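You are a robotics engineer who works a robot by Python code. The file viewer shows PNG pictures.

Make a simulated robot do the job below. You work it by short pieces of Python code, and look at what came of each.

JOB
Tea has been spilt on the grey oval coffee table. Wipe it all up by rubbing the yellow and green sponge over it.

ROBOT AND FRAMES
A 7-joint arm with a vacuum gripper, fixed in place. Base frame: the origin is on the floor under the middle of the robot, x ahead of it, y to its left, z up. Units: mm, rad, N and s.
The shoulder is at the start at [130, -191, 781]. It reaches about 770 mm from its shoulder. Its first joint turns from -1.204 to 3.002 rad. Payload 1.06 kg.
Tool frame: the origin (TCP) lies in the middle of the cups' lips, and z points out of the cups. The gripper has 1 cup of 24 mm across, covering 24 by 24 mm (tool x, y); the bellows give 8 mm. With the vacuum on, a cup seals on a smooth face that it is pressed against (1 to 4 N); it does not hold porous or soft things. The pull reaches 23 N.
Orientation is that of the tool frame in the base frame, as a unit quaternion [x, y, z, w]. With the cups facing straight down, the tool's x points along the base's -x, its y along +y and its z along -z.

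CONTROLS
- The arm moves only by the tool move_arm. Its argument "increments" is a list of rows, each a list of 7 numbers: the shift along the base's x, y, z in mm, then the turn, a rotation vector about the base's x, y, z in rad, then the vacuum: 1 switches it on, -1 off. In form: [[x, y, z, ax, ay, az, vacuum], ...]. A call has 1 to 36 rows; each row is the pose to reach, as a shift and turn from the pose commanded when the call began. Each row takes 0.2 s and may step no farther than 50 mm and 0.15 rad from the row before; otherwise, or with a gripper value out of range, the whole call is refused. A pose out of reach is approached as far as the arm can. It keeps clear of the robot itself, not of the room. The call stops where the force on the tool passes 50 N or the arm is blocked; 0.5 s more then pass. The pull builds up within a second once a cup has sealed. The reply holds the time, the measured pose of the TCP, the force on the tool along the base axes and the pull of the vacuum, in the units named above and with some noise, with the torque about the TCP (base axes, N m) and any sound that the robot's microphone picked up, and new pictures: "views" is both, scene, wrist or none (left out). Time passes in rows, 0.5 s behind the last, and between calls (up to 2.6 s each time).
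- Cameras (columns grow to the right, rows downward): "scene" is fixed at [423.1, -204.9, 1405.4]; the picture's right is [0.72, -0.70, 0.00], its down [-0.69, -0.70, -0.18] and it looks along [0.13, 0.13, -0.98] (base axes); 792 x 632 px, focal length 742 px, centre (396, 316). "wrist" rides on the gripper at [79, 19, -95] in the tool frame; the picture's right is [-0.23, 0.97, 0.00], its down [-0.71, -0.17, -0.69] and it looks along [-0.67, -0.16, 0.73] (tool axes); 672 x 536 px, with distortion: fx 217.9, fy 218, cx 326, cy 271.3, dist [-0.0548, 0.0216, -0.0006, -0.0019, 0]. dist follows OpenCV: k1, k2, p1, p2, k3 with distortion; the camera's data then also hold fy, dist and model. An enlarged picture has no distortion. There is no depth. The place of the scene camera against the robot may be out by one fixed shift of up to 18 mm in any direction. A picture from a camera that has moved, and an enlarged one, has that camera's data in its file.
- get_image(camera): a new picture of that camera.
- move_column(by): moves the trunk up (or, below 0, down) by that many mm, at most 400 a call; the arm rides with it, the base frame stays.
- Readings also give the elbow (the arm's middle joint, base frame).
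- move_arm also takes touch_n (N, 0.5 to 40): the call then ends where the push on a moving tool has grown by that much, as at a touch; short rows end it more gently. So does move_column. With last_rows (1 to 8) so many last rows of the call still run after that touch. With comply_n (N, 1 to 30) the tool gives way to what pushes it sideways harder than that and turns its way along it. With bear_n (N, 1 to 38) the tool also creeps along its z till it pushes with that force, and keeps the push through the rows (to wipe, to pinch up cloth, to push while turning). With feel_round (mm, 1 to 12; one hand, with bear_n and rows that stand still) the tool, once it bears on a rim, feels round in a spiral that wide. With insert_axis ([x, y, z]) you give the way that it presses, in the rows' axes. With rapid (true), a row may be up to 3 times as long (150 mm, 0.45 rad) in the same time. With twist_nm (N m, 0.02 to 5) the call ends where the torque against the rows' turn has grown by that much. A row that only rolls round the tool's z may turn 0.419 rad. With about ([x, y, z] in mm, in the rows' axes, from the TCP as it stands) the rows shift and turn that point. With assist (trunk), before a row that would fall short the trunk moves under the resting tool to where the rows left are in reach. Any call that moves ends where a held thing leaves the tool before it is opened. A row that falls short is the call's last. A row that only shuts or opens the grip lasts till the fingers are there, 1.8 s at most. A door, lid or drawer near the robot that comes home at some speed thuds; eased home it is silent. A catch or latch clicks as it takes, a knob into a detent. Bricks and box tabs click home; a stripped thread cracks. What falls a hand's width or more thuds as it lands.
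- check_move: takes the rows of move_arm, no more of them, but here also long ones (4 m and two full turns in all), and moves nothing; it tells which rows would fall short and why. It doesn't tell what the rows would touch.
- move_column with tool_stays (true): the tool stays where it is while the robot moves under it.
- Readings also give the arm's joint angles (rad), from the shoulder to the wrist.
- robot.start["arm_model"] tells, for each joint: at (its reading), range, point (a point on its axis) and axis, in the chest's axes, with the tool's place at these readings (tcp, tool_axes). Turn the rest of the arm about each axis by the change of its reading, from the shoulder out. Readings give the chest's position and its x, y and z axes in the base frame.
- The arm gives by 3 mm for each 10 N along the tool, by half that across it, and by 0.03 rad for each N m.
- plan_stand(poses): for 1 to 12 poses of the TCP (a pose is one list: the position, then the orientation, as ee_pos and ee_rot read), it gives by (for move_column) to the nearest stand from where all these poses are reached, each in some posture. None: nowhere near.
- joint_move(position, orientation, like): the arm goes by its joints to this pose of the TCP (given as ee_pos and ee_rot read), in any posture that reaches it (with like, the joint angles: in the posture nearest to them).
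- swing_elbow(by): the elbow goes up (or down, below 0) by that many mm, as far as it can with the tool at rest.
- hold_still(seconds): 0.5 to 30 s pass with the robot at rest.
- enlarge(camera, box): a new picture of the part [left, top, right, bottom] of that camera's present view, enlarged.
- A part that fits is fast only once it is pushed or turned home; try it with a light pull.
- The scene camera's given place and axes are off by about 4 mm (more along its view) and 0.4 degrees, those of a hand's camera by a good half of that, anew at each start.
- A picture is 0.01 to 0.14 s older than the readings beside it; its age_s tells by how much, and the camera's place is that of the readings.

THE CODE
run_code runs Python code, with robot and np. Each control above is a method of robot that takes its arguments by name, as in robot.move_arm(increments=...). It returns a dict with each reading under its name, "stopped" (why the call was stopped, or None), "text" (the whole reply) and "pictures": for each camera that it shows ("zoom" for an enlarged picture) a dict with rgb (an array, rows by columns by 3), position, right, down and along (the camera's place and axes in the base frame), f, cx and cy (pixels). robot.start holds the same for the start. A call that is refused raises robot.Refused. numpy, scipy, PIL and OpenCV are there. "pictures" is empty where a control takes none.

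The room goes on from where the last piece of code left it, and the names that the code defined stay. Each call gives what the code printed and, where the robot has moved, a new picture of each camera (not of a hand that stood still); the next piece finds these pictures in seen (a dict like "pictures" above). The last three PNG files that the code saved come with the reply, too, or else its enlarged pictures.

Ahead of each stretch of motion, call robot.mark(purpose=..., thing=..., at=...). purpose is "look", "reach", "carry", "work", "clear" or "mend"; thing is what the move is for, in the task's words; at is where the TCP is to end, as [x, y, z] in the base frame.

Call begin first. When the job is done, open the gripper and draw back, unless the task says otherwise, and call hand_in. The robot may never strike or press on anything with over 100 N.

Request:
begin()

```text
The code runs in /workdir/runs/start0.
clock: 0.0
ee_pos: [374.7, 135.6, 817.7]
ee_rot: [0.001, 1.0, -0.001, 0.0]
contact_force: [-0.9, -1.0, -0.7]
torque: [0.0, 0.01, 0.01]
pull: 0.0
joint angles: [2.716, -0.101, -1.096, 1.737, 2.012, -1.915, 2.0]
elbow: [403.5, -138.2, 892.7]
trunk travel left (down, up): [-83.0, 410.0]
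chest position: [115.0, -0.0, 795.4]
chest axes: [[0.6998, -0.0001, -0.7143], [0.0002, 1.0, 0.0], [0.7143, -0.0001, 0.6998]]
at 0 s; pictures: scene, wrist
```

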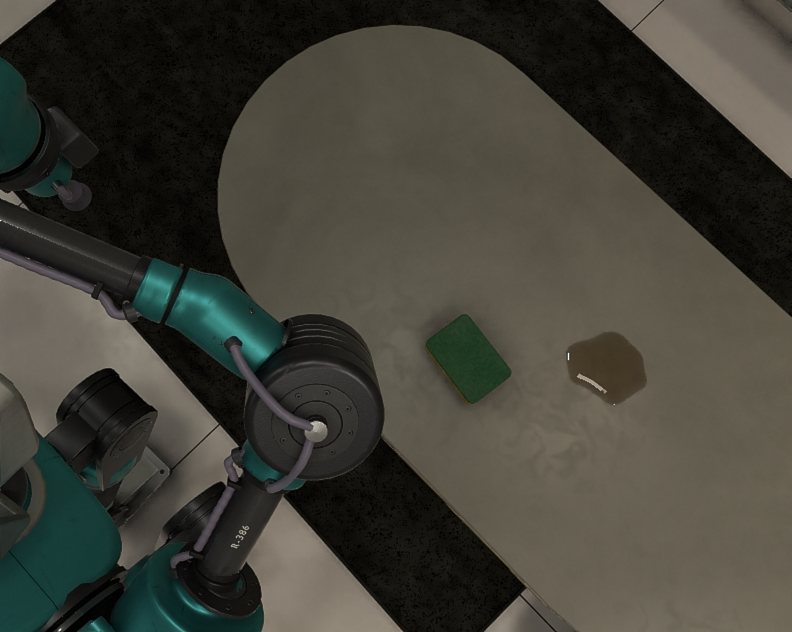

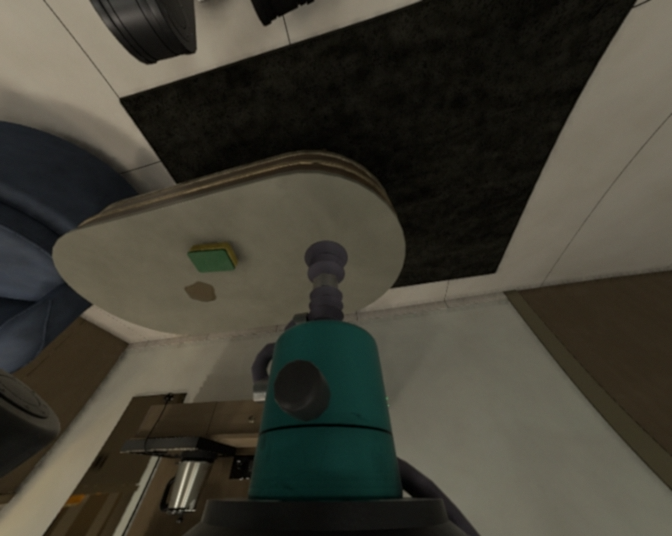

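```python
s=robot.start
for k,v in s.items():
    if k!='pictures': print(k,v)
for c,p in s['pictures'].items():
    print(c,{k:(v if k!='rgb' else v.shape) for k,v in p.items()})
z1=robot.enlarge(camera='scene',box=[410,295,530,415])
z2=robot.enlarge(camera='scene',box=[545,310,665,430])
z3=robot.enlarge(camera='wrist',box=[165,225,255,315])
for z in (z1,z2,z3):
    print({k:(v if k!='rgb' else v.shape) for k,v in z['pictures']['zoom'].items()})
```

```text
stopped None
text clock: 0.0
ee_pos: [374.7, 135.6, 817.7]
ee_rot: [0.001, 1.0, -0.001, 0.0]
contact_force: [-0.9, -1.0, -0.7]
torque: [0.0, 0.01, 0.01]
pull: 0.0
joint angles: [2.716, -0.101, -1.096, 1.737, 2.012, -1.915, 2.0]
elbow: [403.5, -138.2, 892.7]
trunk travel left (down, up): [-83.0, 410.0]
chest position: [115.0, -0.0, 795.4]
chest axes: [[0.6998, -0.0001, -0.7143], [0.0002, 1.0, 0.0], [0.7143, -0.0001, 0.6998]]
clock 0.0
ee_pos [374.7, 135.6, 817.7]
ee_rot [0.001, 1.0, -0.001, 0.0]
contact_force [-0.9, -1.0, -0.7]
torque [0.0, 0.01, 0.01]
pull 0.0
joint angles [2.716, -0.101, -1.096, 1.737, 2.012, -1.915, 2.0]
elbow [403.5, -138.2, 892.7]
trunk travel left (down, up) [-83.0, 410.0]
chest position [115.0, -0.0, 795.4]
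chest axes [[0.6998, -0.0001, -0.7143], [0.0002, 1.0, 0.0], [0.7143, -0.0001, 0.6998]]
arm_model {'at': [2.7166, -0.10123, -1.09607, 1.73713, 2.01236, -1.91428, 2.00015], 'range': [[-1.15192, 2.96706], [-0.40143, 2.56563], [-2.56563, 2.56563], [0.03491, 2.51327], [-2.86234, 2.86234], [-2.00713, 2.00713], [-3.00197, 3.00197]], 'point': [[20.0, -124.4, 0.0], [20.0, -191.4, 0.0], [57.1, -182.3, 82.0], [130.7, -135.5, 276.4], [94.3, -52.2, 298.6], [34.5, 134.6, 328.7], [73.8, 134.6, 290.2]], 'axis': [[0.0, -1.0, 0.0], [0.911, 0.0, -0.4124], [0.4102, 0.101, 0.9064], [-0.7912, -0.4548, 0.4088], [-0.5151, 0.8559, -0.0449], [0.6361, 0.4169, 0.6493], [0.7144, -0.0001, -0.6998]], 'slides': [False, False, False, False, False, False, False], 'tcp': [165.3, 134.6, 200.6], 'tool_axes': [[-0.6998, -0.0007, -0.7144], [-0.0004, 1.0, -0.0006], [0.7144, -0.0001, -0.6998]]}
scene {'position': array([ 423.1, -204.9, 1405.4]), 'right': array([ 0.7159, -0.6982,  0.    ]), 'down': array([-0.6869, -0.7043, -0.1793]), 'along': array([ 0.1252,  0.1284, -0.9838]), 'f': 741.7, 'cx': 396.0, 'cy': 316.0, 'age_s': 0.041, 'rgb': (632, 792, 3)}
wrist {'position': array([296. , 153.7, 912.2]), 'right': array([ 0.2363,  0.9717, -0.0014]), 'down': array([ 0.7078, -0.1711,  0.6855]), 'along': array([ 0.6658, -0.163 , -0.7281]), 'f': 217.9, 'cx': 326.0, 'cy': 271.3, 'fy': 218.0, 'dist': array([-0.0548,  0.0216, -0.0006, -0.0019,  0.    ]), 'model': 'radial', 'age_s': 0.035, 'rgb': (536, 672, 3)}
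{'position': array([ 423.1, -204.9, 1405.4]), 'right': array([ 0.7159, -0.6982,  0.    ]), 'down': array([-0.6869, -0.7043, -0.1793]), 'along': array([ 0.1252,  0.1284, -0.9838]), 'f': 3906.1, 'cx': 6.3, 'cy': 110.6, 'age_s': 0.041, 'rgb': (632, 792, 3)}
{'position': array([ 423.1, -204.9, 1405.4]), 'right': array([ 0.7159, -0.6982,  0.    ]), 'down': array([-0.6869, -0.7043, -0.1793]), 'along': array([ 0.1252,  0.1284, -0.9838]), 'f': 3906.1, 'cx': -704.7, 'cy': 31.6, 'age_s': 0.041, 'rgb': (632, 792, 3)}
{'position': array([296. , 153.7, 912.2]), 'right': array([ 0.2363,  0.9717, -0.0014]), 'down': array([ 0.7078, -0.1711,  0.6855]), 'along': array([ 0.6658, -0.163 , -0.7281]), 'f': 1273.4, 'cx': 1024.8, 'cy': 275.9, 'age_s': 0.035, 'rgb': (538, 672, 3)}
at 0 s; pictures: 002_zoom.png, 003_zoom.png, 004_zoom.png
```

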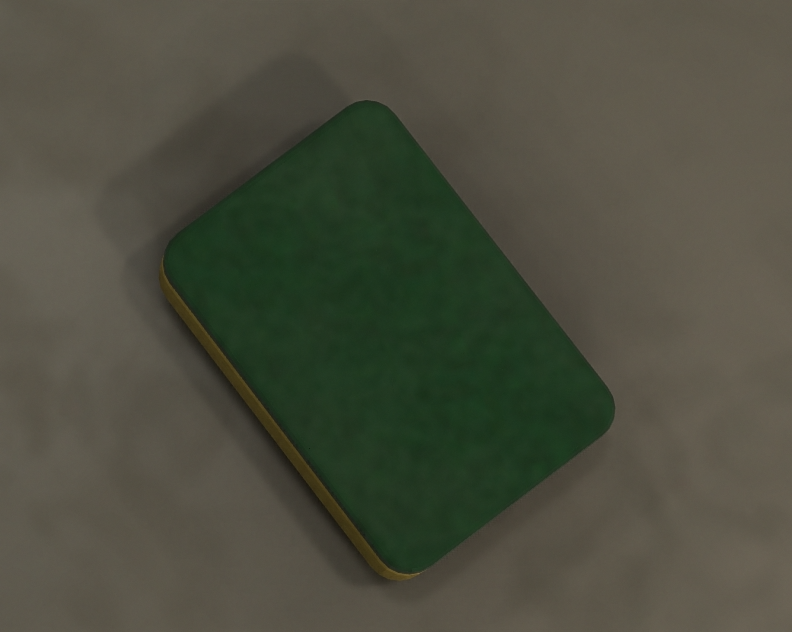

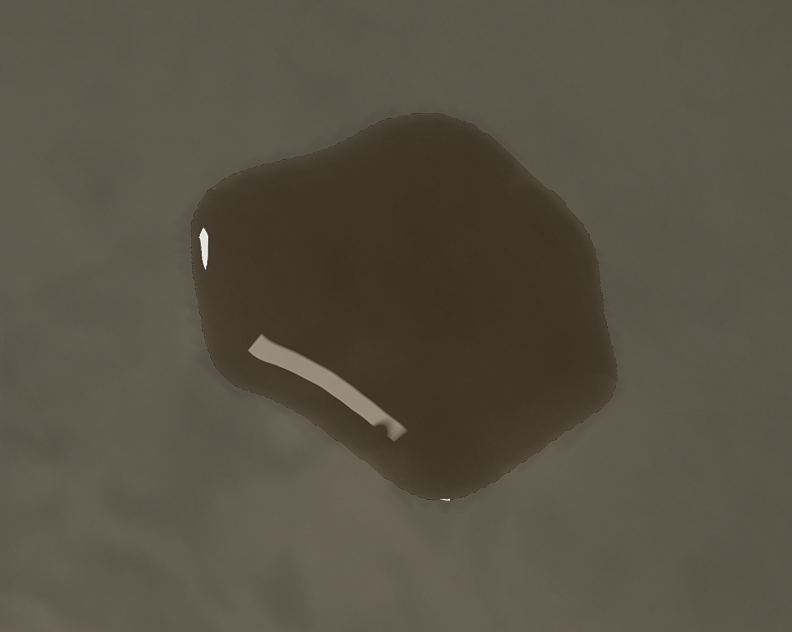

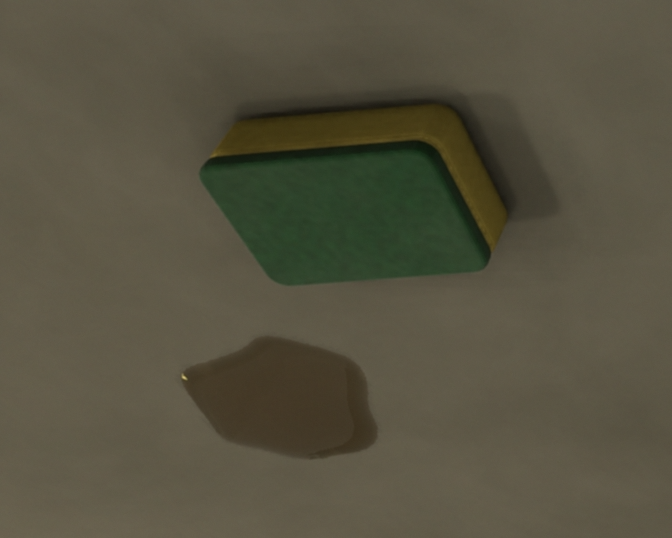

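```python
import cv2
from PIL import Image
Z1,Z2,Z3=[z['pictures']['zoom'] for z in (z1,z2,z3)]
def ray(p,u,v):
    if 'dist' in p and p['dist'] is not None:
        K=np.array([[p['f'],0,p['cx']],[0,p.get('fy',p['f']),p['cy']],[0,0,1]])
        x,y=cv2.undistortPoints(np.array([[[u,v]]],float),K,np.array(p['dist']))[0,0]
    else:
        x=(u-p['cx'])/p['f'];y=(v-p['cy'])/p['f']
    d=np.array(p['along'])+x*np.array(p['right'])+y*np.array(p['down'])
    return np.array(p['position']),d/np.linalg.norm(d)
def tri(*rs):
    A=np.zeros((3,3));b=np.zeros(3)
    for o,d in rs:
        M=np.eye(3)-np.outer(d,d);A+=M;b+=M@o
    X=np.linalg.solve(A,b)
    return X,[round(np.linalg.norm(np.cross(X-o,d)),1) for o,d in rs]
def onz(p,u,v,z):
    o,d=ray(p,u,v);return o+d*(z-o[2])/d[2]
def proj(p,X):
    d=np.array(X)-p['position'];zz=d@p['along']
    return np.array([p['cx']+p['f']*(d@p['right'])/zz,p['cy']+p['f']*(d@p['down'])/zz]).T
for a,b in [((165,262),(432,147)),((368,101),(486,266)),((614,410),(280,282)),((403,572),(203,168))]:
    print(tri(ray(Z1,*a),ray(Z3,*b)))
print('puddle',tri(ray(Z2,405,300),ray(Z3,285,398)))
print(tri(ray(Z2,445,499),ray(Z3,183,376)))
def mask_green(p):
    im=p['rgb'].astype(float)
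    im=cv2.GaussianBlur(im,(0,0),1)
    return ((im[...,1]-im[...,0])>8).astype(np.uint8)
def cont(m):
    cs,_=cv2.findContours(m,cv2.RETR_EXTERNAL,cv2.CHAIN_APPROX_NONE)
    return max(cs,key=cv2.contourArea)[:,0,:]
c1=cont(mask_green(Z1));c3=cont(mask_green(Z3))
for z in range(430,520,10):
    o=[]
    for p,c in ((Z1,c1),(Z3,c3)):
        P=np.array([onz(p,u,v,z) for u,v in c])
        r=cv2.minAreaRect(P[:,:2].astype(np.float32))
        o.append(np.round([*r[0],*r[1],r[2]],1))
    print(z,*o)
z4=robot.enlarge(camera='wrist',box=[30,110,430,380])
z5=robot.enlarge(camera='scene',box=[200,0,792,632])
```

```text
(array([ 536.02571492, -140.57520276,  519.36414801]), [np.float64(1.4), np.float64(1.4)])
(array([ 593.93911571, -147.63040255,  525.50457996]), [np.float64(2.4), np.float64(2.4)])
(array([ 582.68312268, -236.53339383,  525.29630245]), [np.float64(3.0), np.float64(3.0)])
(array([ 522.85414614, -228.68913219,  524.03772205]), [np.float64(2.9), np.float64(2.9)])
puddle (array([ 676.93753635, -315.17167925,  494.09958245]), [np.float64(4.0), np.float64(4.0)])
(array([ 649.74298874, -352.66890939,  494.93163945]), [np.float64(3.5), np.float64(3.5)])
430 [ 576.1 -185.4  104.3   71.4   82.5] [ 618.8 -272.9  121.4   83.9   82. ]
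440 [ 574.5 -185.6  103.3   70.7   82.5] [ 612.1 -264.1  118.9   82.2   82. ]
450 [ 573.  -185.8  102.2   69.9   82.5] [ 605.4 -255.2  116.4   80.5   82. ]
460 [ 571.4 -186.   101.1   69.2   82.5] [ 598.7 -246.4  113.9   78.7   82. ]
470 [ 569.8 -186.2  100.1   68.5   82.5] [ 592.  -237.6  111.3   77.    82. ]
480 [ 568.3 -186.4   99.    67.7   82.5] [ 585.3 -228.7  108.8   75.2   82. ]
490 [ 566.7 -186.6   97.9   67.    82.5] [ 578.6 -219.9  106.3   73.5   82. ]
500 [ 565.1 -186.8   96.9   66.3   82.5] [ 571.9 -211.   103.8   71.8   82. ]
510 [ 563.6 -187.    95.8   65.5   82.5] [ 565.2 -202.2  101.3   70.    82. ]
at 0 s; pictures: 005_zoom.png, 006_zoom.png
```

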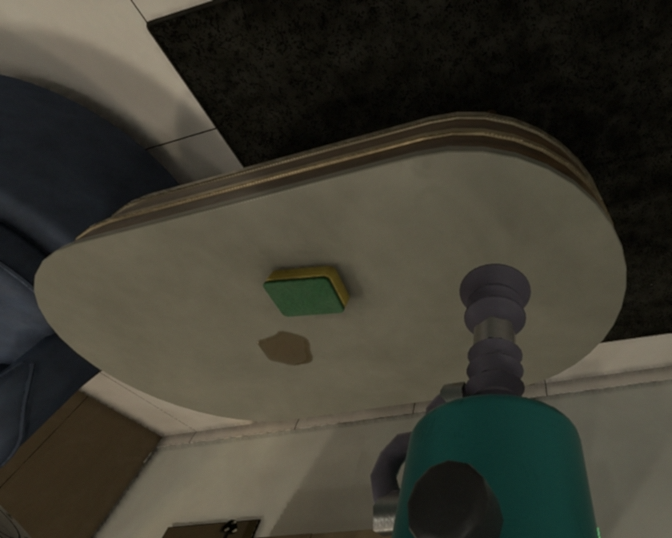

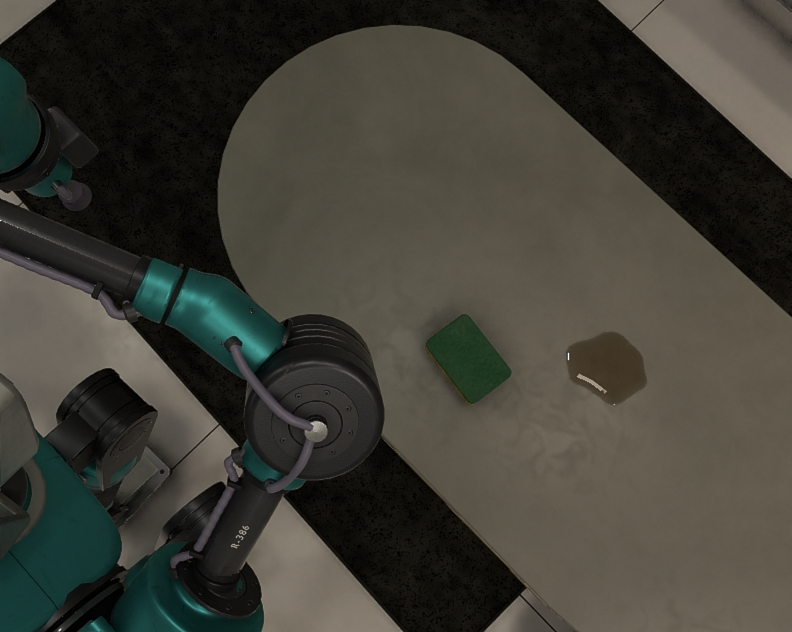

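```python
def mask_tea(p,thr):
    im=cv2.GaussianBlur(p['rgb'].astype(float),(0,0),1.5)
    return ((im[...,0]/(im[...,2]+1))>thr).astype(np.uint8)
im=Z2['rgb'].astype(float)
print(im[300,400],im[120,420],im[100,420],im[300,650])
g=cv2.GaussianBlur(im[...,2],(0,0),1.5)
c2=cont((g<60).astype(np.uint8))
PUD=np.array([onz(Z2,u,v,495) for u,v in c2])
print(PUD.min(0),PUD.max(0),PUD.mean(0))
q=[0,1,0,0]
for P in ([[558,-188,520]],[[677,-315,520]],[[700,-335,520]],[[720,-350,520]],[[558,-188,560],[720,-360,520],[720,-270,520],[630,-360,520]],[[740,-380,520]]):
    print(P, robot.plan_stand(poses=[p+q for p in P])['text'])
p0=np.array(s['ee_pos'])
for tgt in ([677,-315,520],[700,-335,520],[720,-350,520]):
    rows=[[*(np.array(t)-p0),0,0,0,-1] for t in ([558,-188,580],[558,-188,520],tgt)]
    print(tgt,robot.check_move(increments=rows)['text'])
```

```text
[63. 51. 34.] [68. 60. 46.] [94. 87. 75.] [90. 85. 72.]
[ 636.98433901 -361.98290244  495.        ] [ 724.06956174 -263.04835321  495.        ] [ 680.27346934 -312.51507967  495.        ]
[[558, -188, 520]] by: 0.0
[[677, -315, 520]] by: None
[[700, -335, 520]] by: None
[[720, -350, 520]] by: None
[[558, -188, 560], [720, -360, 520], [720, -270, 520], [630, -360, 520]] by: None
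[[740, -380, 520]] by: None
[677, -315, 520] every row is in reach
[700, -335, 520] every row is in reach
[720, -350, 520] would fall short: row 3 (row 3: the arm is stretched; short by 25.0 mm and 0.0 rad; no clear posture reaches the last pose from here; it does with the tool turned by [0.0, -0.524, 0.0] rad about the base axes; with assist the robot looks for a place from which the rows are in reach)
at 0 s; pictures: scene, wrist
```

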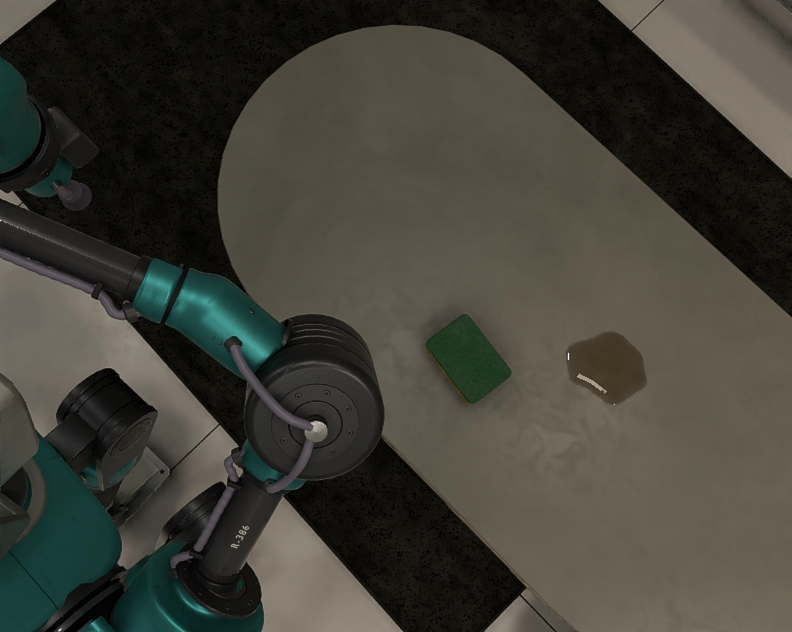

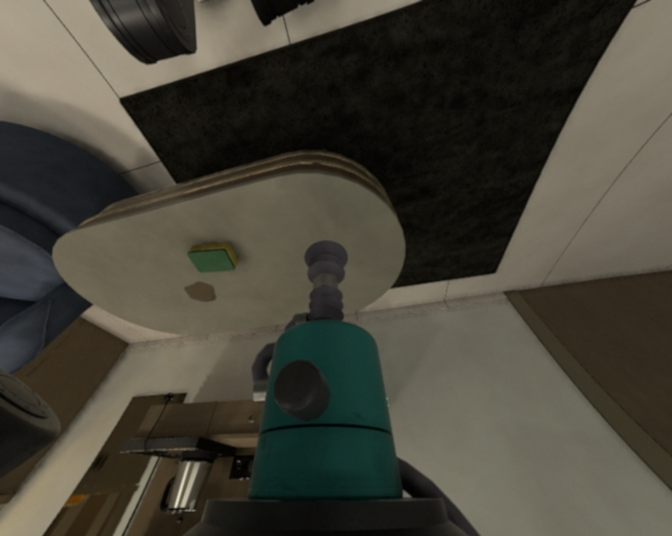

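```python
sh=np.array([129,-191.4])
print('puddle radial',np.linalg.norm(PUD[:,:2]-sh,axis=1).min(),np.linalg.norm(PUD[:,:2]-sh,axis=1).max())
for x in range(630,690,5):
    print(x,robot.plan_stand(poses=[[x,-312,520]+q])['text'],end='; ')
print()
def ok(t,rv=(0,0,0)):
    rows=[[*(np.array(a)-p0),*rv,-1] for a in ([558,-188,580],[558,-188,520],t)]
    return robot.check_move(increments=rows)['text']
for y in (-270,-290,-312,-335,-355):
    print(y,ok([740,y,518])[:110])
print(ok([740,-312,518],(0,-0.1,0))[:110])
SP=np.array([onz(Z1,u,v,524) for u,v in c1])
print(cv2.minAreaRect(SP[:,:2].astype(np.float32)))
def topview(p,z,x0=480,x1=800,y0=-420,y1=-100,k=2.5):
    xs=np.arange(x1,x0,-1/k);ys=np.arange(y1,y0,-1/k)
    X,Y=np.meshgrid(xs,ys,indexing='ij')
    P=np.stack([X,Y,np.full_like(X,z)],-1).reshape(-1,3)
    uv=proj(p,P).reshape(X.shape+(2,)).astype(np.float32)
    im=cv2.remap(p['rgb'],uv[...,0],uv[...,1],cv2.INTER_CUBIC)
    f=lambda x,y:(int(round((y1-y)*k)),int(round((x1-x)*k)))
    return np.clip(im*1.7,0,255).astype(np.uint8),f
Z0=robot.enlarge(camera='scene',box=[370,200,750,540])['pictures']['zoom']
tv,f=topview(Z0,495)
for x in range(500,800,50): cv2.line(tv,f(x,-100),f(x,-420),(200,200,200),1);cv2.putText(tv,str(x),f(x,-102),0,.5,(255,255,255))
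for y in range(-400,-100,50): cv2.line(tv,f(480,y),f(800,y),(200,200,200),1);cv2.putText(tv,str(y),f(790,y),0,.5,(255,255,255))
cv2.circle(tv,f(*sh),int(588*2.5),(255,0,0),1)
Image.fromarray(tv).save('top.png')
```

```text
puddle radial 518.1103207212993 610.1106902798782
630 by: 0.0; 635 by: 0.0; 640 by: 0.0; 645 by: 0.0; 650 by: 0.0; 655 by: 0.0; 660 by: 0.0; 665 by: 0.0; 670 by: 0.0; 675 by: 0.0; 680 by: None; 685 by: None; 
-270 would fall short: row 3 (row 3: the arm is stretched; short by 27.0 mm and 0.0 rad; no clear posture reaches t
-290 would fall short: row 3 (row 3: the arm is stretched; short by 31.0 mm and 0.0 rad; no clear posture reaches t
-312 would fall short: row 3 (row 3: the arm is stretched; short by 35.0 mm and 0.0 rad; no clear posture reaches t
-335 would fall short: row 3 (row 3: the arm is stretched; short by 42.0 mm and 0.0 rad; no clear posture reaches t
-355 would fall short: row 3 (row 3: the arm is stretched; short by 49.0 mm and 0.0 rad; no clear posture reaches t
would fall short: row 3 (row 3: the arm is stretched; short by 17.0 mm and 0.0 rad; the last pose is in reach 
((561.3654174804688, -187.24285888671875), (94.2840347290039, 64.51344299316406), 82.4703369140625)
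at 0 s; pictures: scene, wrist, top.png
```

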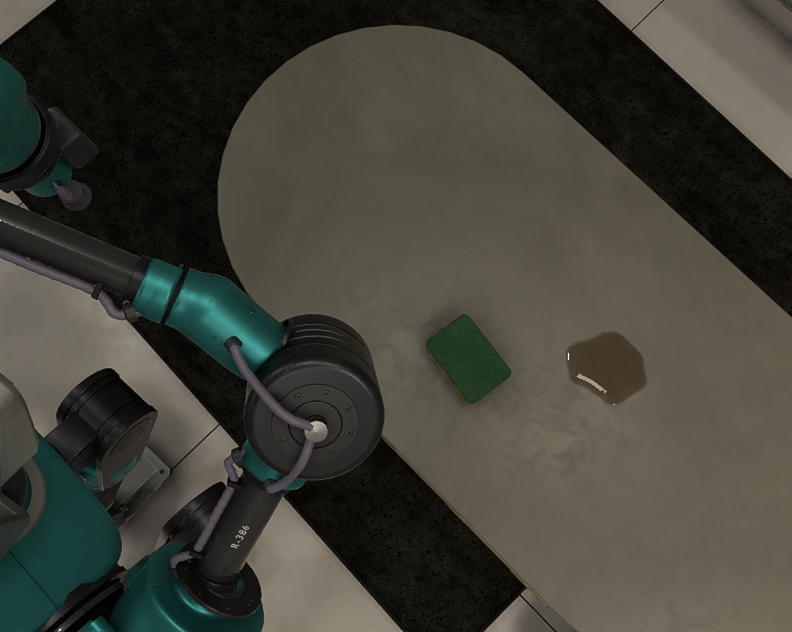

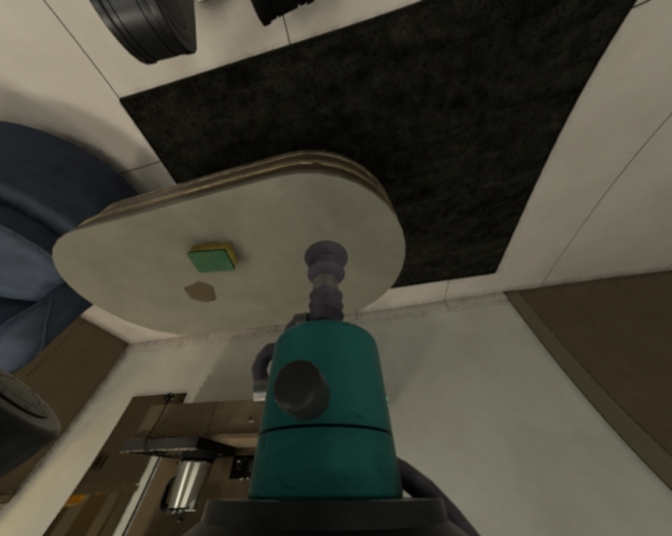

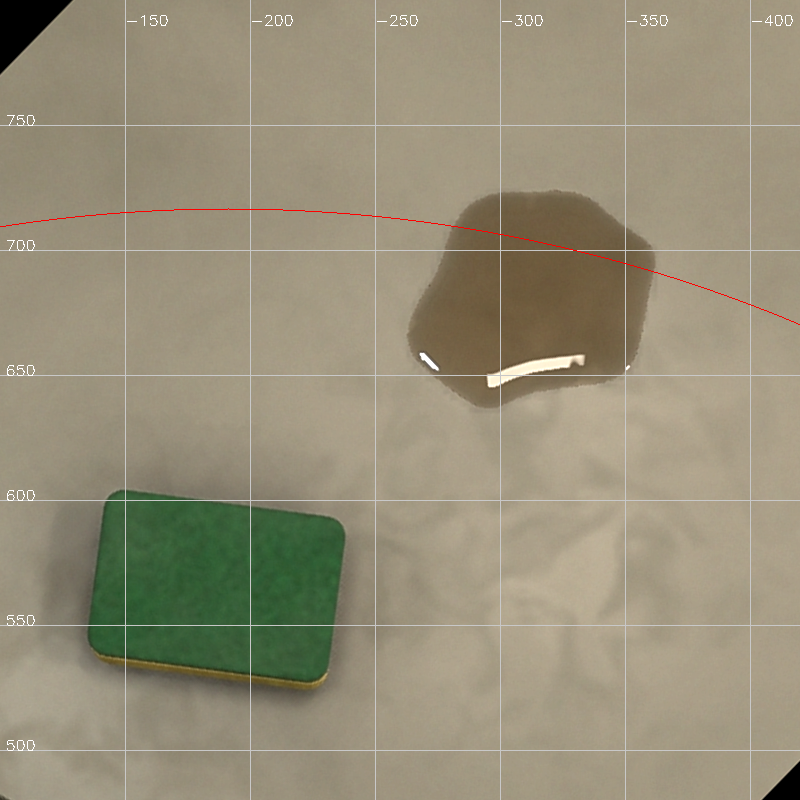

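```python
tgt=np.array([558,-188,565.])
robot.mark(purpose='reach',thing='yellow and green sponge',at=[558,-188,524])
n=15
t=np.arange(1,n+1)/n; e=(1-np.cos(np.pi*t))/2
ctrl=np.array([545,-165,680.])
B=lambda u:(1-u)**2*p0+2*u*(1-u)*ctrl+u*u*tgt
uu=np.linspace(0,1,400);PP=np.array([B(u) for u in uu]);L=np.r_[0,np.cumsum(np.linalg.norm(np.diff(PP,axis=0),axis=1))]
pts=np.array([B(np.interp(a*L[-1],L,uu)) for a in e])
print(np.linalg.norm(np.diff(np.r_[[p0],pts],axis=0),axis=1).round(1))
rows=[[*(p-p0),0,0,0,-1] for p in pts]
print(robot.check_move(increments=rows)['text'])
r=robot.move_arm(increments=rows,views='both')
print(r['text'])
```

```text
[ 5.  14.9 24.1 32.3 39.  44.1 47.2 48.2 47.2 44.  39.  32.2 24.1 14.9
  5. ]
every row is in reach
clock: 3.5
ee_pos: [559.9, -188.7, 564.7]
ee_rot: [0.001, 1.0, -0.001, 0.0]
contact_force: [-0.2, -0.7, -0.8]
torque: [-0.02, -0.02, -0.04]
pull: 0.1
joint angles: [2.241, 0.834, -1.527, 1.927, 1.475, -1.555, 1.091]
elbow: [354.3, -396.7, 755.1]
joints allow a turn about the tool's z of: [1.92, -4.014]
trunk travel left (down, up): [-83.0, 410.0]
chest position: [114.9, -0.0, 795.5]
chest axes: [[0.6998, 0.0, -0.7143], [0.0, 1.0, 0.0], [0.7143, 0.0, 0.6998]]
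at 4 s; pictures: scene, wrist
```

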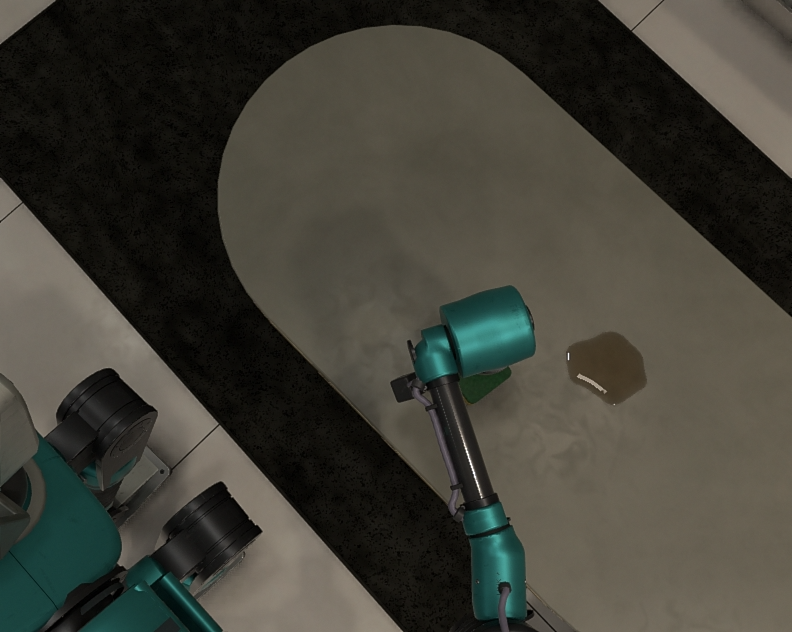

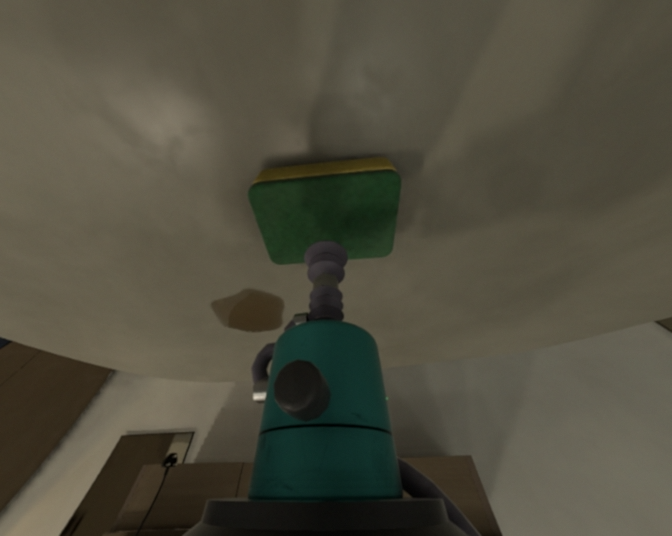

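```python
r1=robot.enlarge(camera='wrist',box=[230,135,420,287]);W1=r1['pictures']['zoom']
print(r1['text'])
W2=robot.enlarge(camera='wrist',box=[195,265,305,353])['pictures']['zoom']
print(W1['position'])
im=cv2.GaussianBlur(W1['rgb'].astype(float),(0,0),1)
m=(((im[...,1]-im[...,0])>6)&((im[...,1]-im[...,2])>6)).astype(np.uint8)
cw=cont(m)
for z in range(515,540,3):
    o=[]
    for p,c in ((Z1,c1),(Z3,c3),(W1,cw)):
        P=np.array([onz(p,u,v,z) for u,v in c])
        rr=cv2.minAreaRect(P[:,:2].astype(np.float32))
        o.append(np.round([*rr[0],*rr[1],rr[2]],1))
    print(z,*o)
ims=[]
for z in (490,495,500):
    tv,f=topview(W2,z,600,780,-400,-230,2.5)
    P=np.array([f(*onz(Z2,u,v,z)[:2]) for u,v in c2])
    cv2.polylines(tv,[P.astype(np.int32)],True,(255,0,0),1);ims.append(tv)
Image.fromarray(np.hstack(ims)).save('cmp.png')
Image.fromarray(W1['rgb']).save('w1.png')
```

```text
3.45 times; it has an f, cx and cy of its own
[ 481.1 -170.9  658.8]
515 [ 562.8 -187.1   95.2   65.2   82.5] [ 561.9 -197.7  100.    69.1   82. ] [ 565.7 -190.6  104.8   73.1   82.2]
518 [ 562.3 -187.1   94.9   65.    82.5] [ 559.9 -195.1   99.3   68.6   82. ] [ 564.  -190.2  102.6   71.6   82.2]
521 [ 561.8 -187.2   94.6   64.7   82.5] [ 557.9 -192.4   98.5   68.1   82. ] [ 562.2 -189.8  100.4   70.1   82.2]
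524 [ 561.4 -187.2   94.3   64.5   82.5] [ 555.8 -189.8   97.7   67.6   82. ] [ 560.4 -189.4   98.2   68.6   82.2]
527 [ 560.9 -187.3   94.    64.3   82.5] [ 553.8 -187.1   97.    67.1   82. ] [ 558.7 -188.9   96.1   67.    82.2]
530 [ 560.4 -187.4   93.6   64.1   82.5] [ 551.8 -184.5   96.2   66.5   82. ] [ 556.9 -188.5   93.9   65.5   82.2]
533 [ 560.  -187.4   93.3   63.9   82.5] [ 549.8 -181.8   95.5   66.    82. ] [ 555.1 -188.1   91.7   64.    82.2]
536 [ 559.5 -187.5   93.    63.6   82.5] [ 547.8 -179.2   94.7   65.5   82. ] [ 553.4 -187.7   89.5   62.5   82.2]
539 [ 559.  -187.5   92.7   63.4   82.5] [ 545.8 -176.5   94.    65.    82. ] [ 551.6 -187.3   87.3   60.9   82.2]
at 4 s; pictures: cmp.png, w1.png
```

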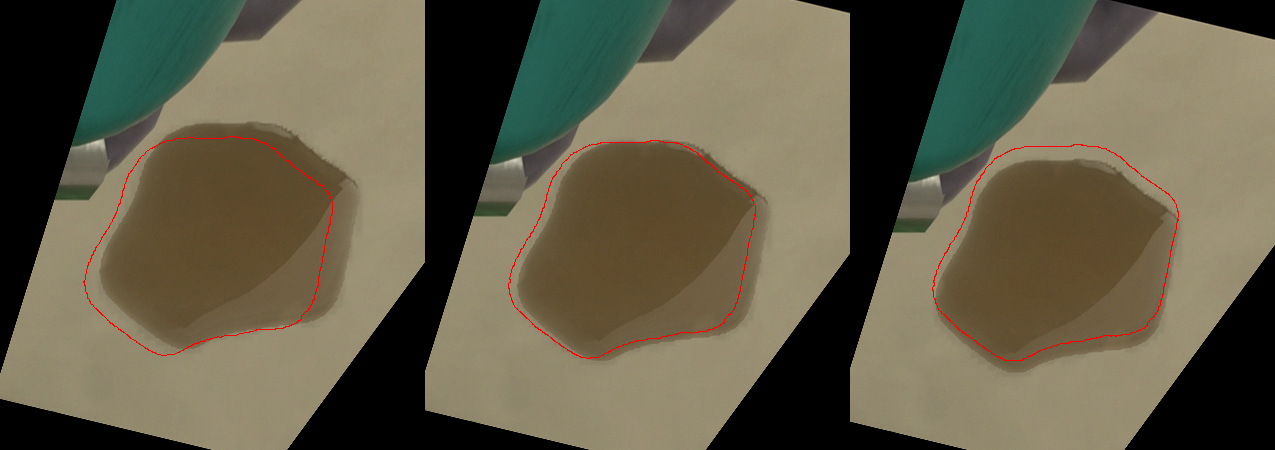

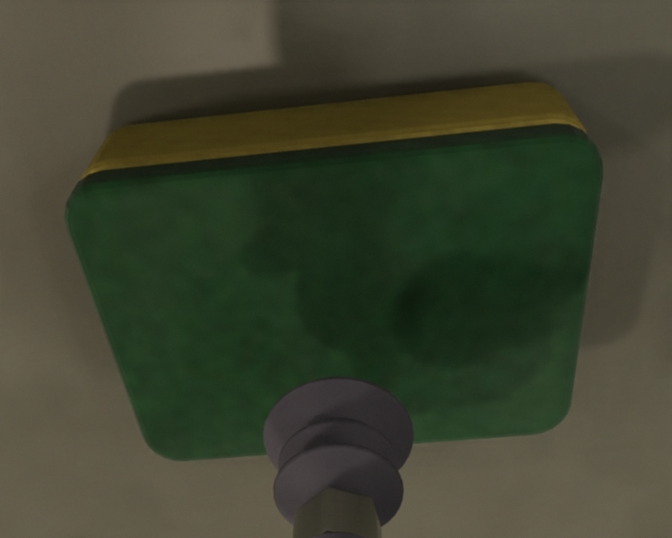

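```python
robot.mark(purpose='reach',thing='yellow and green sponge',at=[557,-188.5,525])
rows=[[-1,0,-8,0,0,0,-1],[-2.5,0,-18,0,0,0,-1],[-3,0,-26,0,0,0,1]]+[[-3,0,-z,0,0,0,1] for z in np.arange(29,52,2.5)]
r=robot.move_arm(increments=rows,touch_n=4,views='both')
print(r['text'])
W=robot.enlarge(camera='wrist',box=[206,150,446,342])['pictures']['zoom']
```

```text
clock: 6.7
ee_pos: [554.9, -187.9, 524.5]
ee_rot: [0.0, 1.0, -0.001, 0.0]
contact_force: [0.1, 0.0, 3.2]
torque: [-0.03, 0.0, -0.02]
pull: 0.1
joint angles: [2.159, 0.829, -1.555, 1.916, 1.391, -1.489, 1.093]
elbow: [351.9, -394.0, 738.3]
joints allow a turn about the tool's z of: [1.92, -4.014]
trunk travel left (down, up): [-83.0, 409.0]
chest position: [114.8, -0.0, 795.5]
chest axes: [[0.7, 0.0, -0.7142], [0.0, 1.0, -0.0001], [0.7142, 0.0, 0.7]]
stopped in row 11: the force on the tool changed by as much as was asked; the commanded pose now lies on the row's line, as far along as the tool got
at 7 s; pictures: scene, wrist, 043_zoom.png
```

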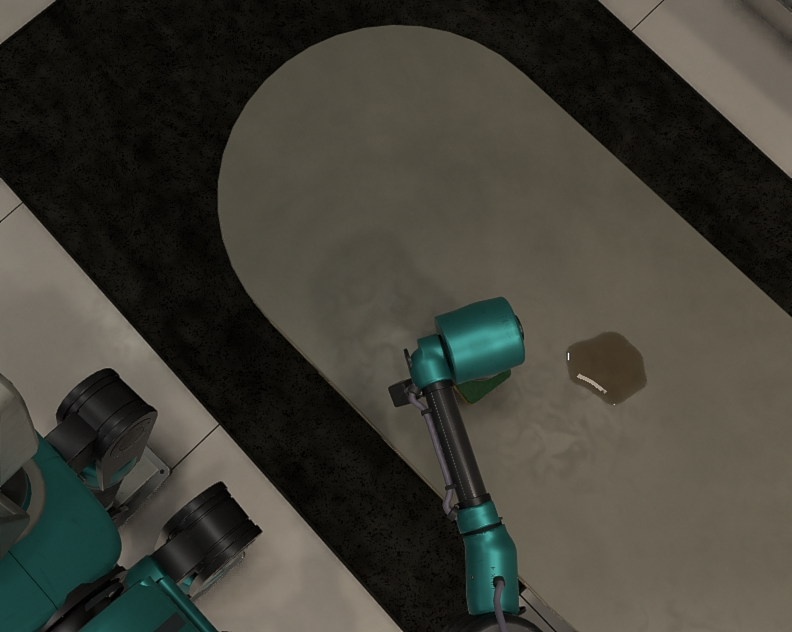

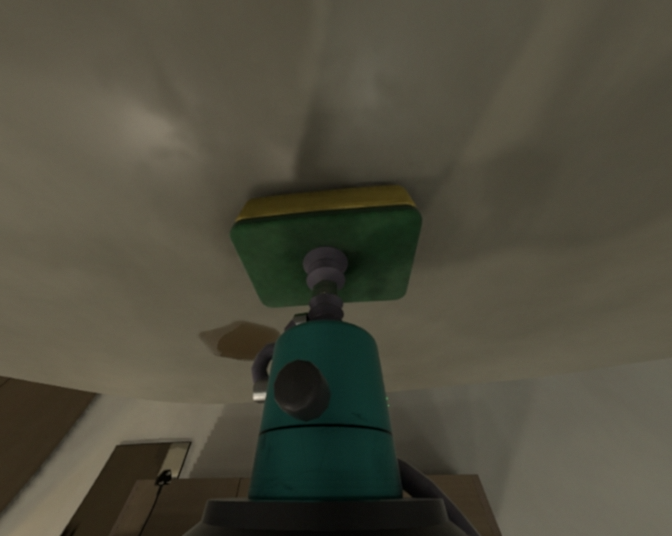

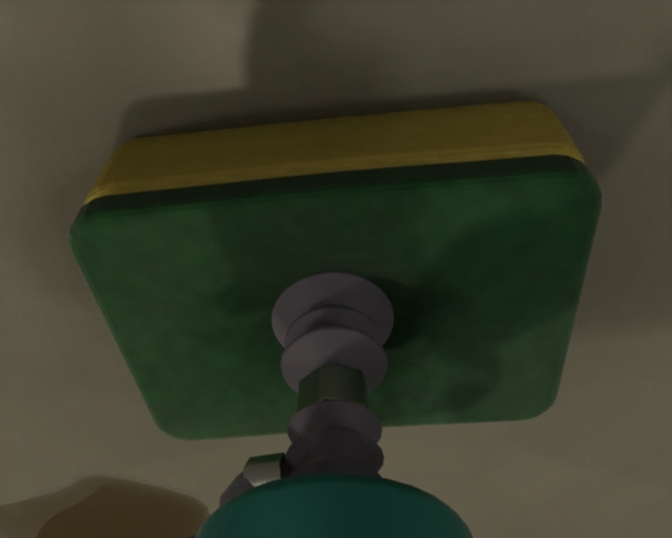

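```python
def sponge(ztop=529,box=(190,130,462,348)):
    W=robot.enlarge(camera='wrist',box=list(box))['pictures']['zoom']
    im=cv2.GaussianBlur(W['rgb'].astype(float),(0,0),1)
    m=(((im[...,1]-im[...,0])>6)&((im[...,1]-im[...,2])>0.25*im[...,1])).astype(np.uint8)
    m=cv2.morphologyEx(m,cv2.MORPH_OPEN,np.ones((5,5),np.uint8))
    P=np.array([onz(W,u,v,ztop) for u,v in cont(m)])
    rr=cv2.minAreaRect(P[:,:2].astype(np.float32))
    return np.round([*rr[0],*rr[1],rr[2]],1),W
S0,_=sponge();print('before',S0,S0[:2]-np.array(r['ee_pos'][:2]))
home=np.array(r['ee_pos']);cmd=home.copy()
d=np.array([70,-14,0.])
robot.mark(purpose='carry',thing='yellow and green sponge',at=list(cmd+d))
n=9;e=(1-np.cos(np.pi*np.arange(1,n+1)/n))/2
r=robot.move_arm(increments=[[*(d*a),0,0,0,-1] for a in e],bear_n=8,views='both');cmd=cmd+d
print(r['text'])
S,W=sponge();print('after',S,S[:2]-np.array(r['ee_pos'][:2]))
Image.fromarray(W['rgb']).save('w1.png')
```

```text
before [ 555.3 -187.2   93.7   67.2   82.2] [0.4 0.7]
clock: 9.0
ee_pos: [625.3, -203.3, 517.9]
ee_rot: [0.001, 1.0, -0.001, 0.0]
contact_force: [2.4, 0.5, 3.5]
torque: [-0.03, 0.09, 0.0]
pull: 0.0
joint angles: [2.162, 0.67, -1.525, 1.527, 1.414, -1.482, 0.86]
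elbow: [378.4, -355.8, 728.7]
joints allow a turn about the tool's z of: [2.094, -3.84]
trunk travel left (down, up): [-83.0, 409.0]
chest position: [114.8, 0.1, 795.5]
chest axes: [[0.7, 0.0, -0.7142], [0.0, 1.0, -0.0001], [0.7142, 0.0001, 0.7]]
after [ 644.8 -204.4  138.3   20.9   78. ] [19.5 -1.1]
at 9 s; pictures: scene, wrist, w1.png
```

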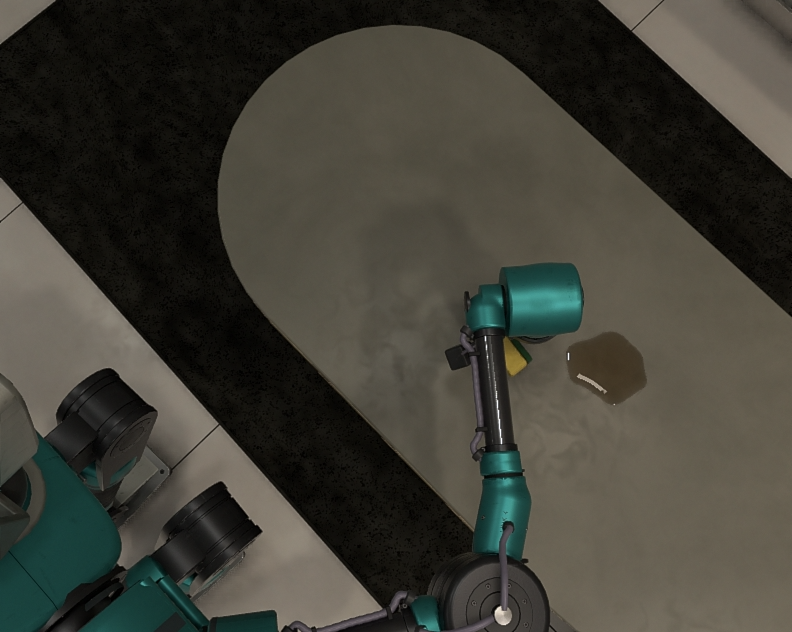

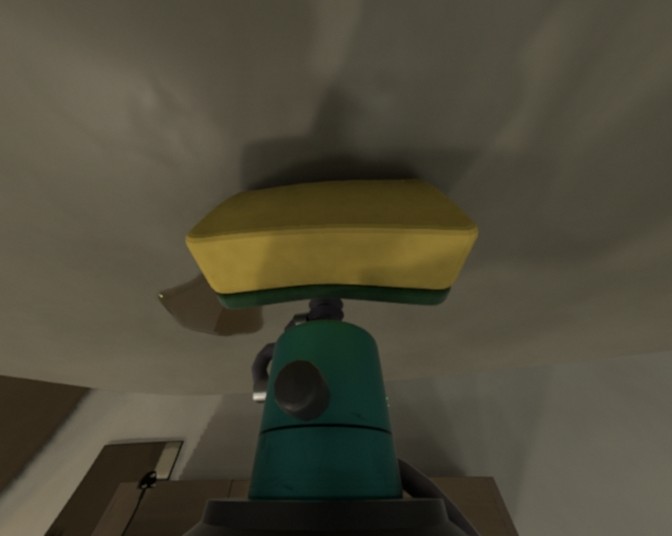

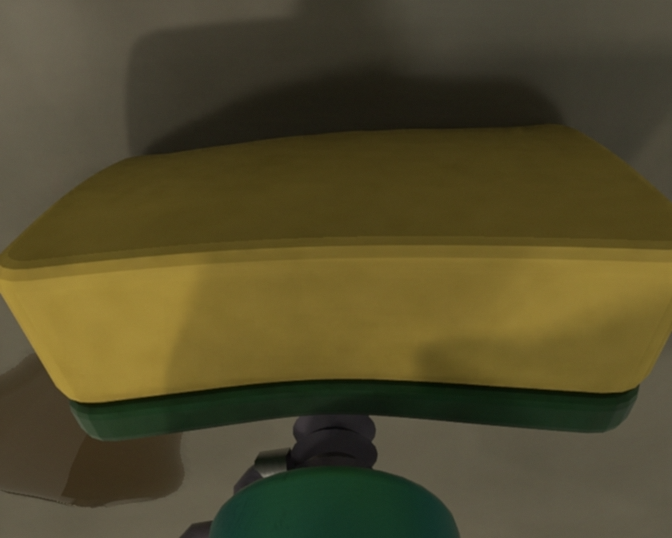

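```python
ZA=robot.enlarge(camera='scene',box=[450,300,570,400])['pictures']['zoom']
WA=robot.enlarge(camera='wrist',box=[165,120,505,392])['pictures']['zoom']
print({k:v for k,v in WA.items() if k!='rgb'})
w=seen['wrist']
for nm,a,b in (('front bottom',(238,192),(425,180)),('rear bottom',(186,238),(478,230)),('rear top',(222,306),(446,302))):
    o,d1=ray(w,*a);_,d2=ray(w,*b)
    for z in np.arange(480,600,0.5):
        A=onz(w,*a,z);Bb=onz(w,*b,z)
        if np.linalg.norm(A-Bb)<91: print(nm,A.round(1),Bb.round(1));break
```

```text
{'position': array([ 546.7, -184.7,  613.1]), 'right': array([ 0.2352,  0.9719, -0.0017]), 'down': array([ 0.708 , -0.1702,  0.6853]), 'along': array([ 0.6658, -0.1625, -0.7282]), 'f': 414.7, 'cx': 316.1, 'cy': 298.5, 'age_s': 0.017}
front bottom [ 579.5 -237.3  509.5] [ 594.8 -148.   509.5]
rear bottom [ 573.9 -236.7  557. ] [ 592.3 -147.6  557. ]
rear top [ 605.4 -242.6  559. ] [ 624.2 -153.8  559. ]
at 10 s; pictures: 049_zoom.png, 050_zoom.png
```

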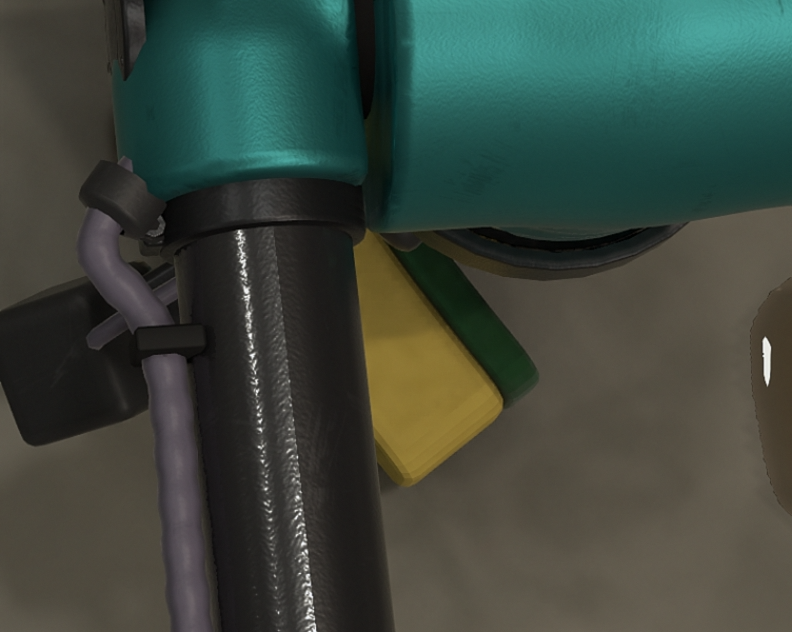

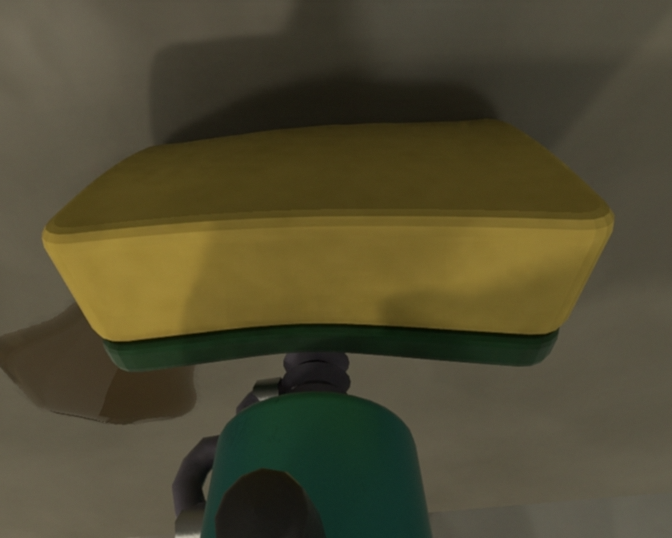

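```python
u=np.array([-0.98,0.2])
path=[(0.5,1.5),(1.5,3.5),(3,5.5),(5,8),(7.5,10.5),(10.5,13),(14,15),(18,17),(23,19),(29,21),(36,23),(44,25),(52,27),(58,28),(61,29)]
rows=[[*(u*a),z,0,0,0,-1] for a,z in path]
robot.mark(purpose='mend',thing='yellow and green sponge',at=list(np.array(r['ee_pos'])+rows[-1][:3]))
r=robot.move_arm(increments=rows,views='both')
print(r['text'])
S,W=sponge(box=(190,100,462,318));print('after',S,S[:2]-np.array(r['ee_pos'][:2]))
Image.fromarray(W['rgb']).save('w1.png')
```

```text
clock: 13.1
ee_pos: [565.5, -190.4, 545.6]
ee_rot: [0.001, 1.0, -0.001, 0.001]
contact_force: [-0.1, -0.4, 0.6]
torque: [0.01, 0.01, -0.01]
pull: 0.0
joint angles: [2.168, 0.815, -1.489, 1.885, 1.421, -1.552, 1.063]
elbow: [354.4, -390.3, 739.4]
joints allow a turn about the tool's z of: [1.92, -4.014]
trunk travel left (down, up): [-83.0, 409.0]
chest position: [114.9, -0.0, 795.5]
chest axes: [[0.6998, 0.0, -0.7143], [0.0, 1.0, 0.0], [0.7143, 0.0, 0.6998]]
after [ 560.3 -189.    94.9   66.1   82.7] [-5.2  1.4]
at 13 s; pictures: scene, wrist, w1.png
```

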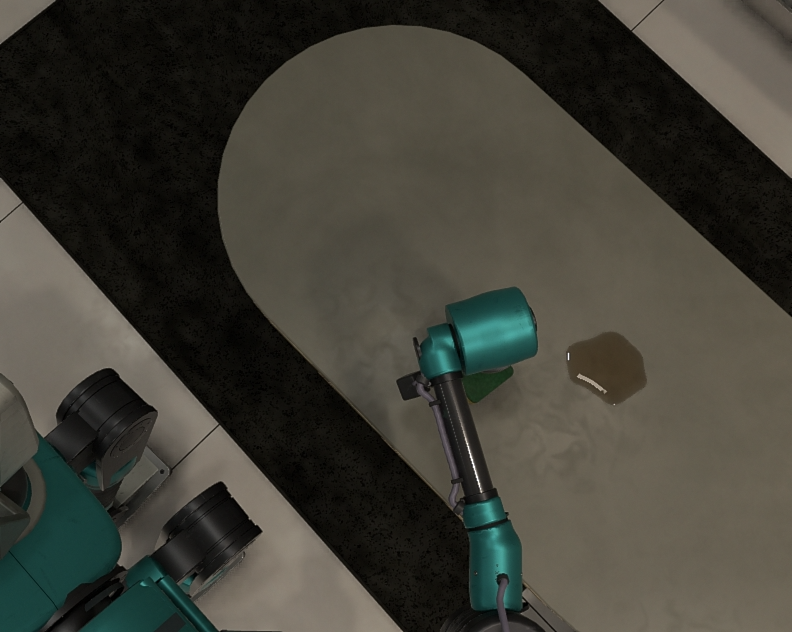

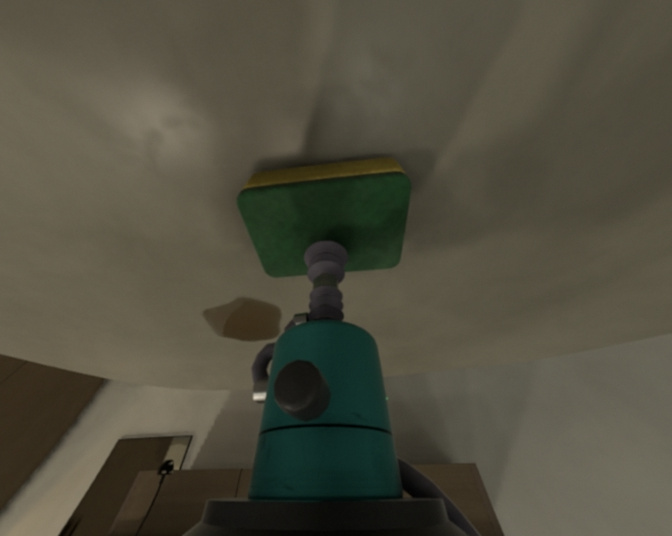

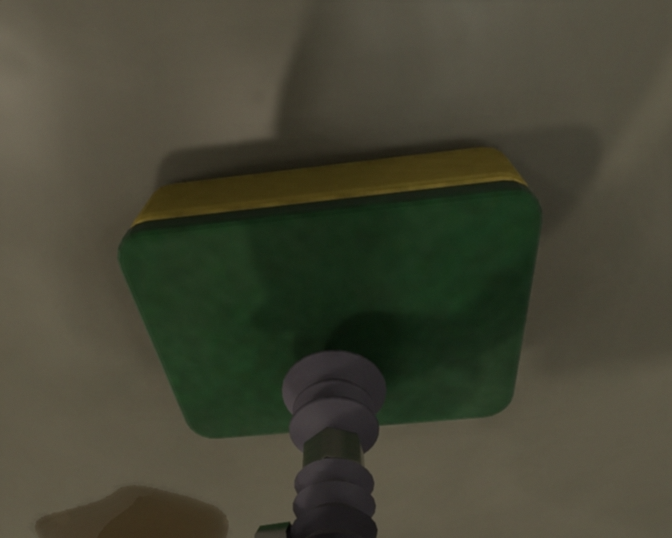

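```python
cur=np.array(r['ee_pos'])
tg=np.array([551.5,-181.5])
d=tg-cur[:2]
robot.mark(purpose='reach',thing='yellow and green sponge',at=[*tg,518])
rows=[[*(d*.25),-1,0,0,0,-1],[*(d*.55),-3,0,0,0,-1],[*(d*.85),-6,0,0,0,-1],[*d,-10,0,0,0,-1]]+[[*d,-z,0,0,0,-1] for z in (14,18,21,23.5,26,28,30,32,34,36,38)]
r=robot.move_arm(increments=rows,touch_n=10,views='both')
print(r['text'])
S,W=sponge();print('after',S,S[:2]-np.array(r['ee_pos'][:2]))
Image.fromarray(W['rgb']).save('w1.png')
```

```text
clock: 16.4
ee_pos: [553.1, -182.5, 512.8]
ee_rot: [0.0, 1.0, 0.001, 0.002]
contact_force: [-1.2, 0.1, 10.2]
torque: [-0.03, -0.04, 0.01]
pull: 0.0
joint angles: [2.11, 0.815, -1.538, 1.916, 1.349, -1.484, 1.108]
elbow: [351.0, -392.6, 724.1]
joints allow a turn about the tool's z of: [1.92, -4.014]
trunk travel left (down, up): [-83.0, 409.0]
chest position: [115.2, 0.2, 795.8]
chest axes: [[0.7009, -0.0001, -0.7133], [0.0, 1.0, -0.0002], [0.7133, 0.0001, 0.7009]]
after [ 558.6 -188.7   93.6   71.    83.3] [ 5.5 -6.2]
at 16 s; pictures: scene, wrist, w1.png
```

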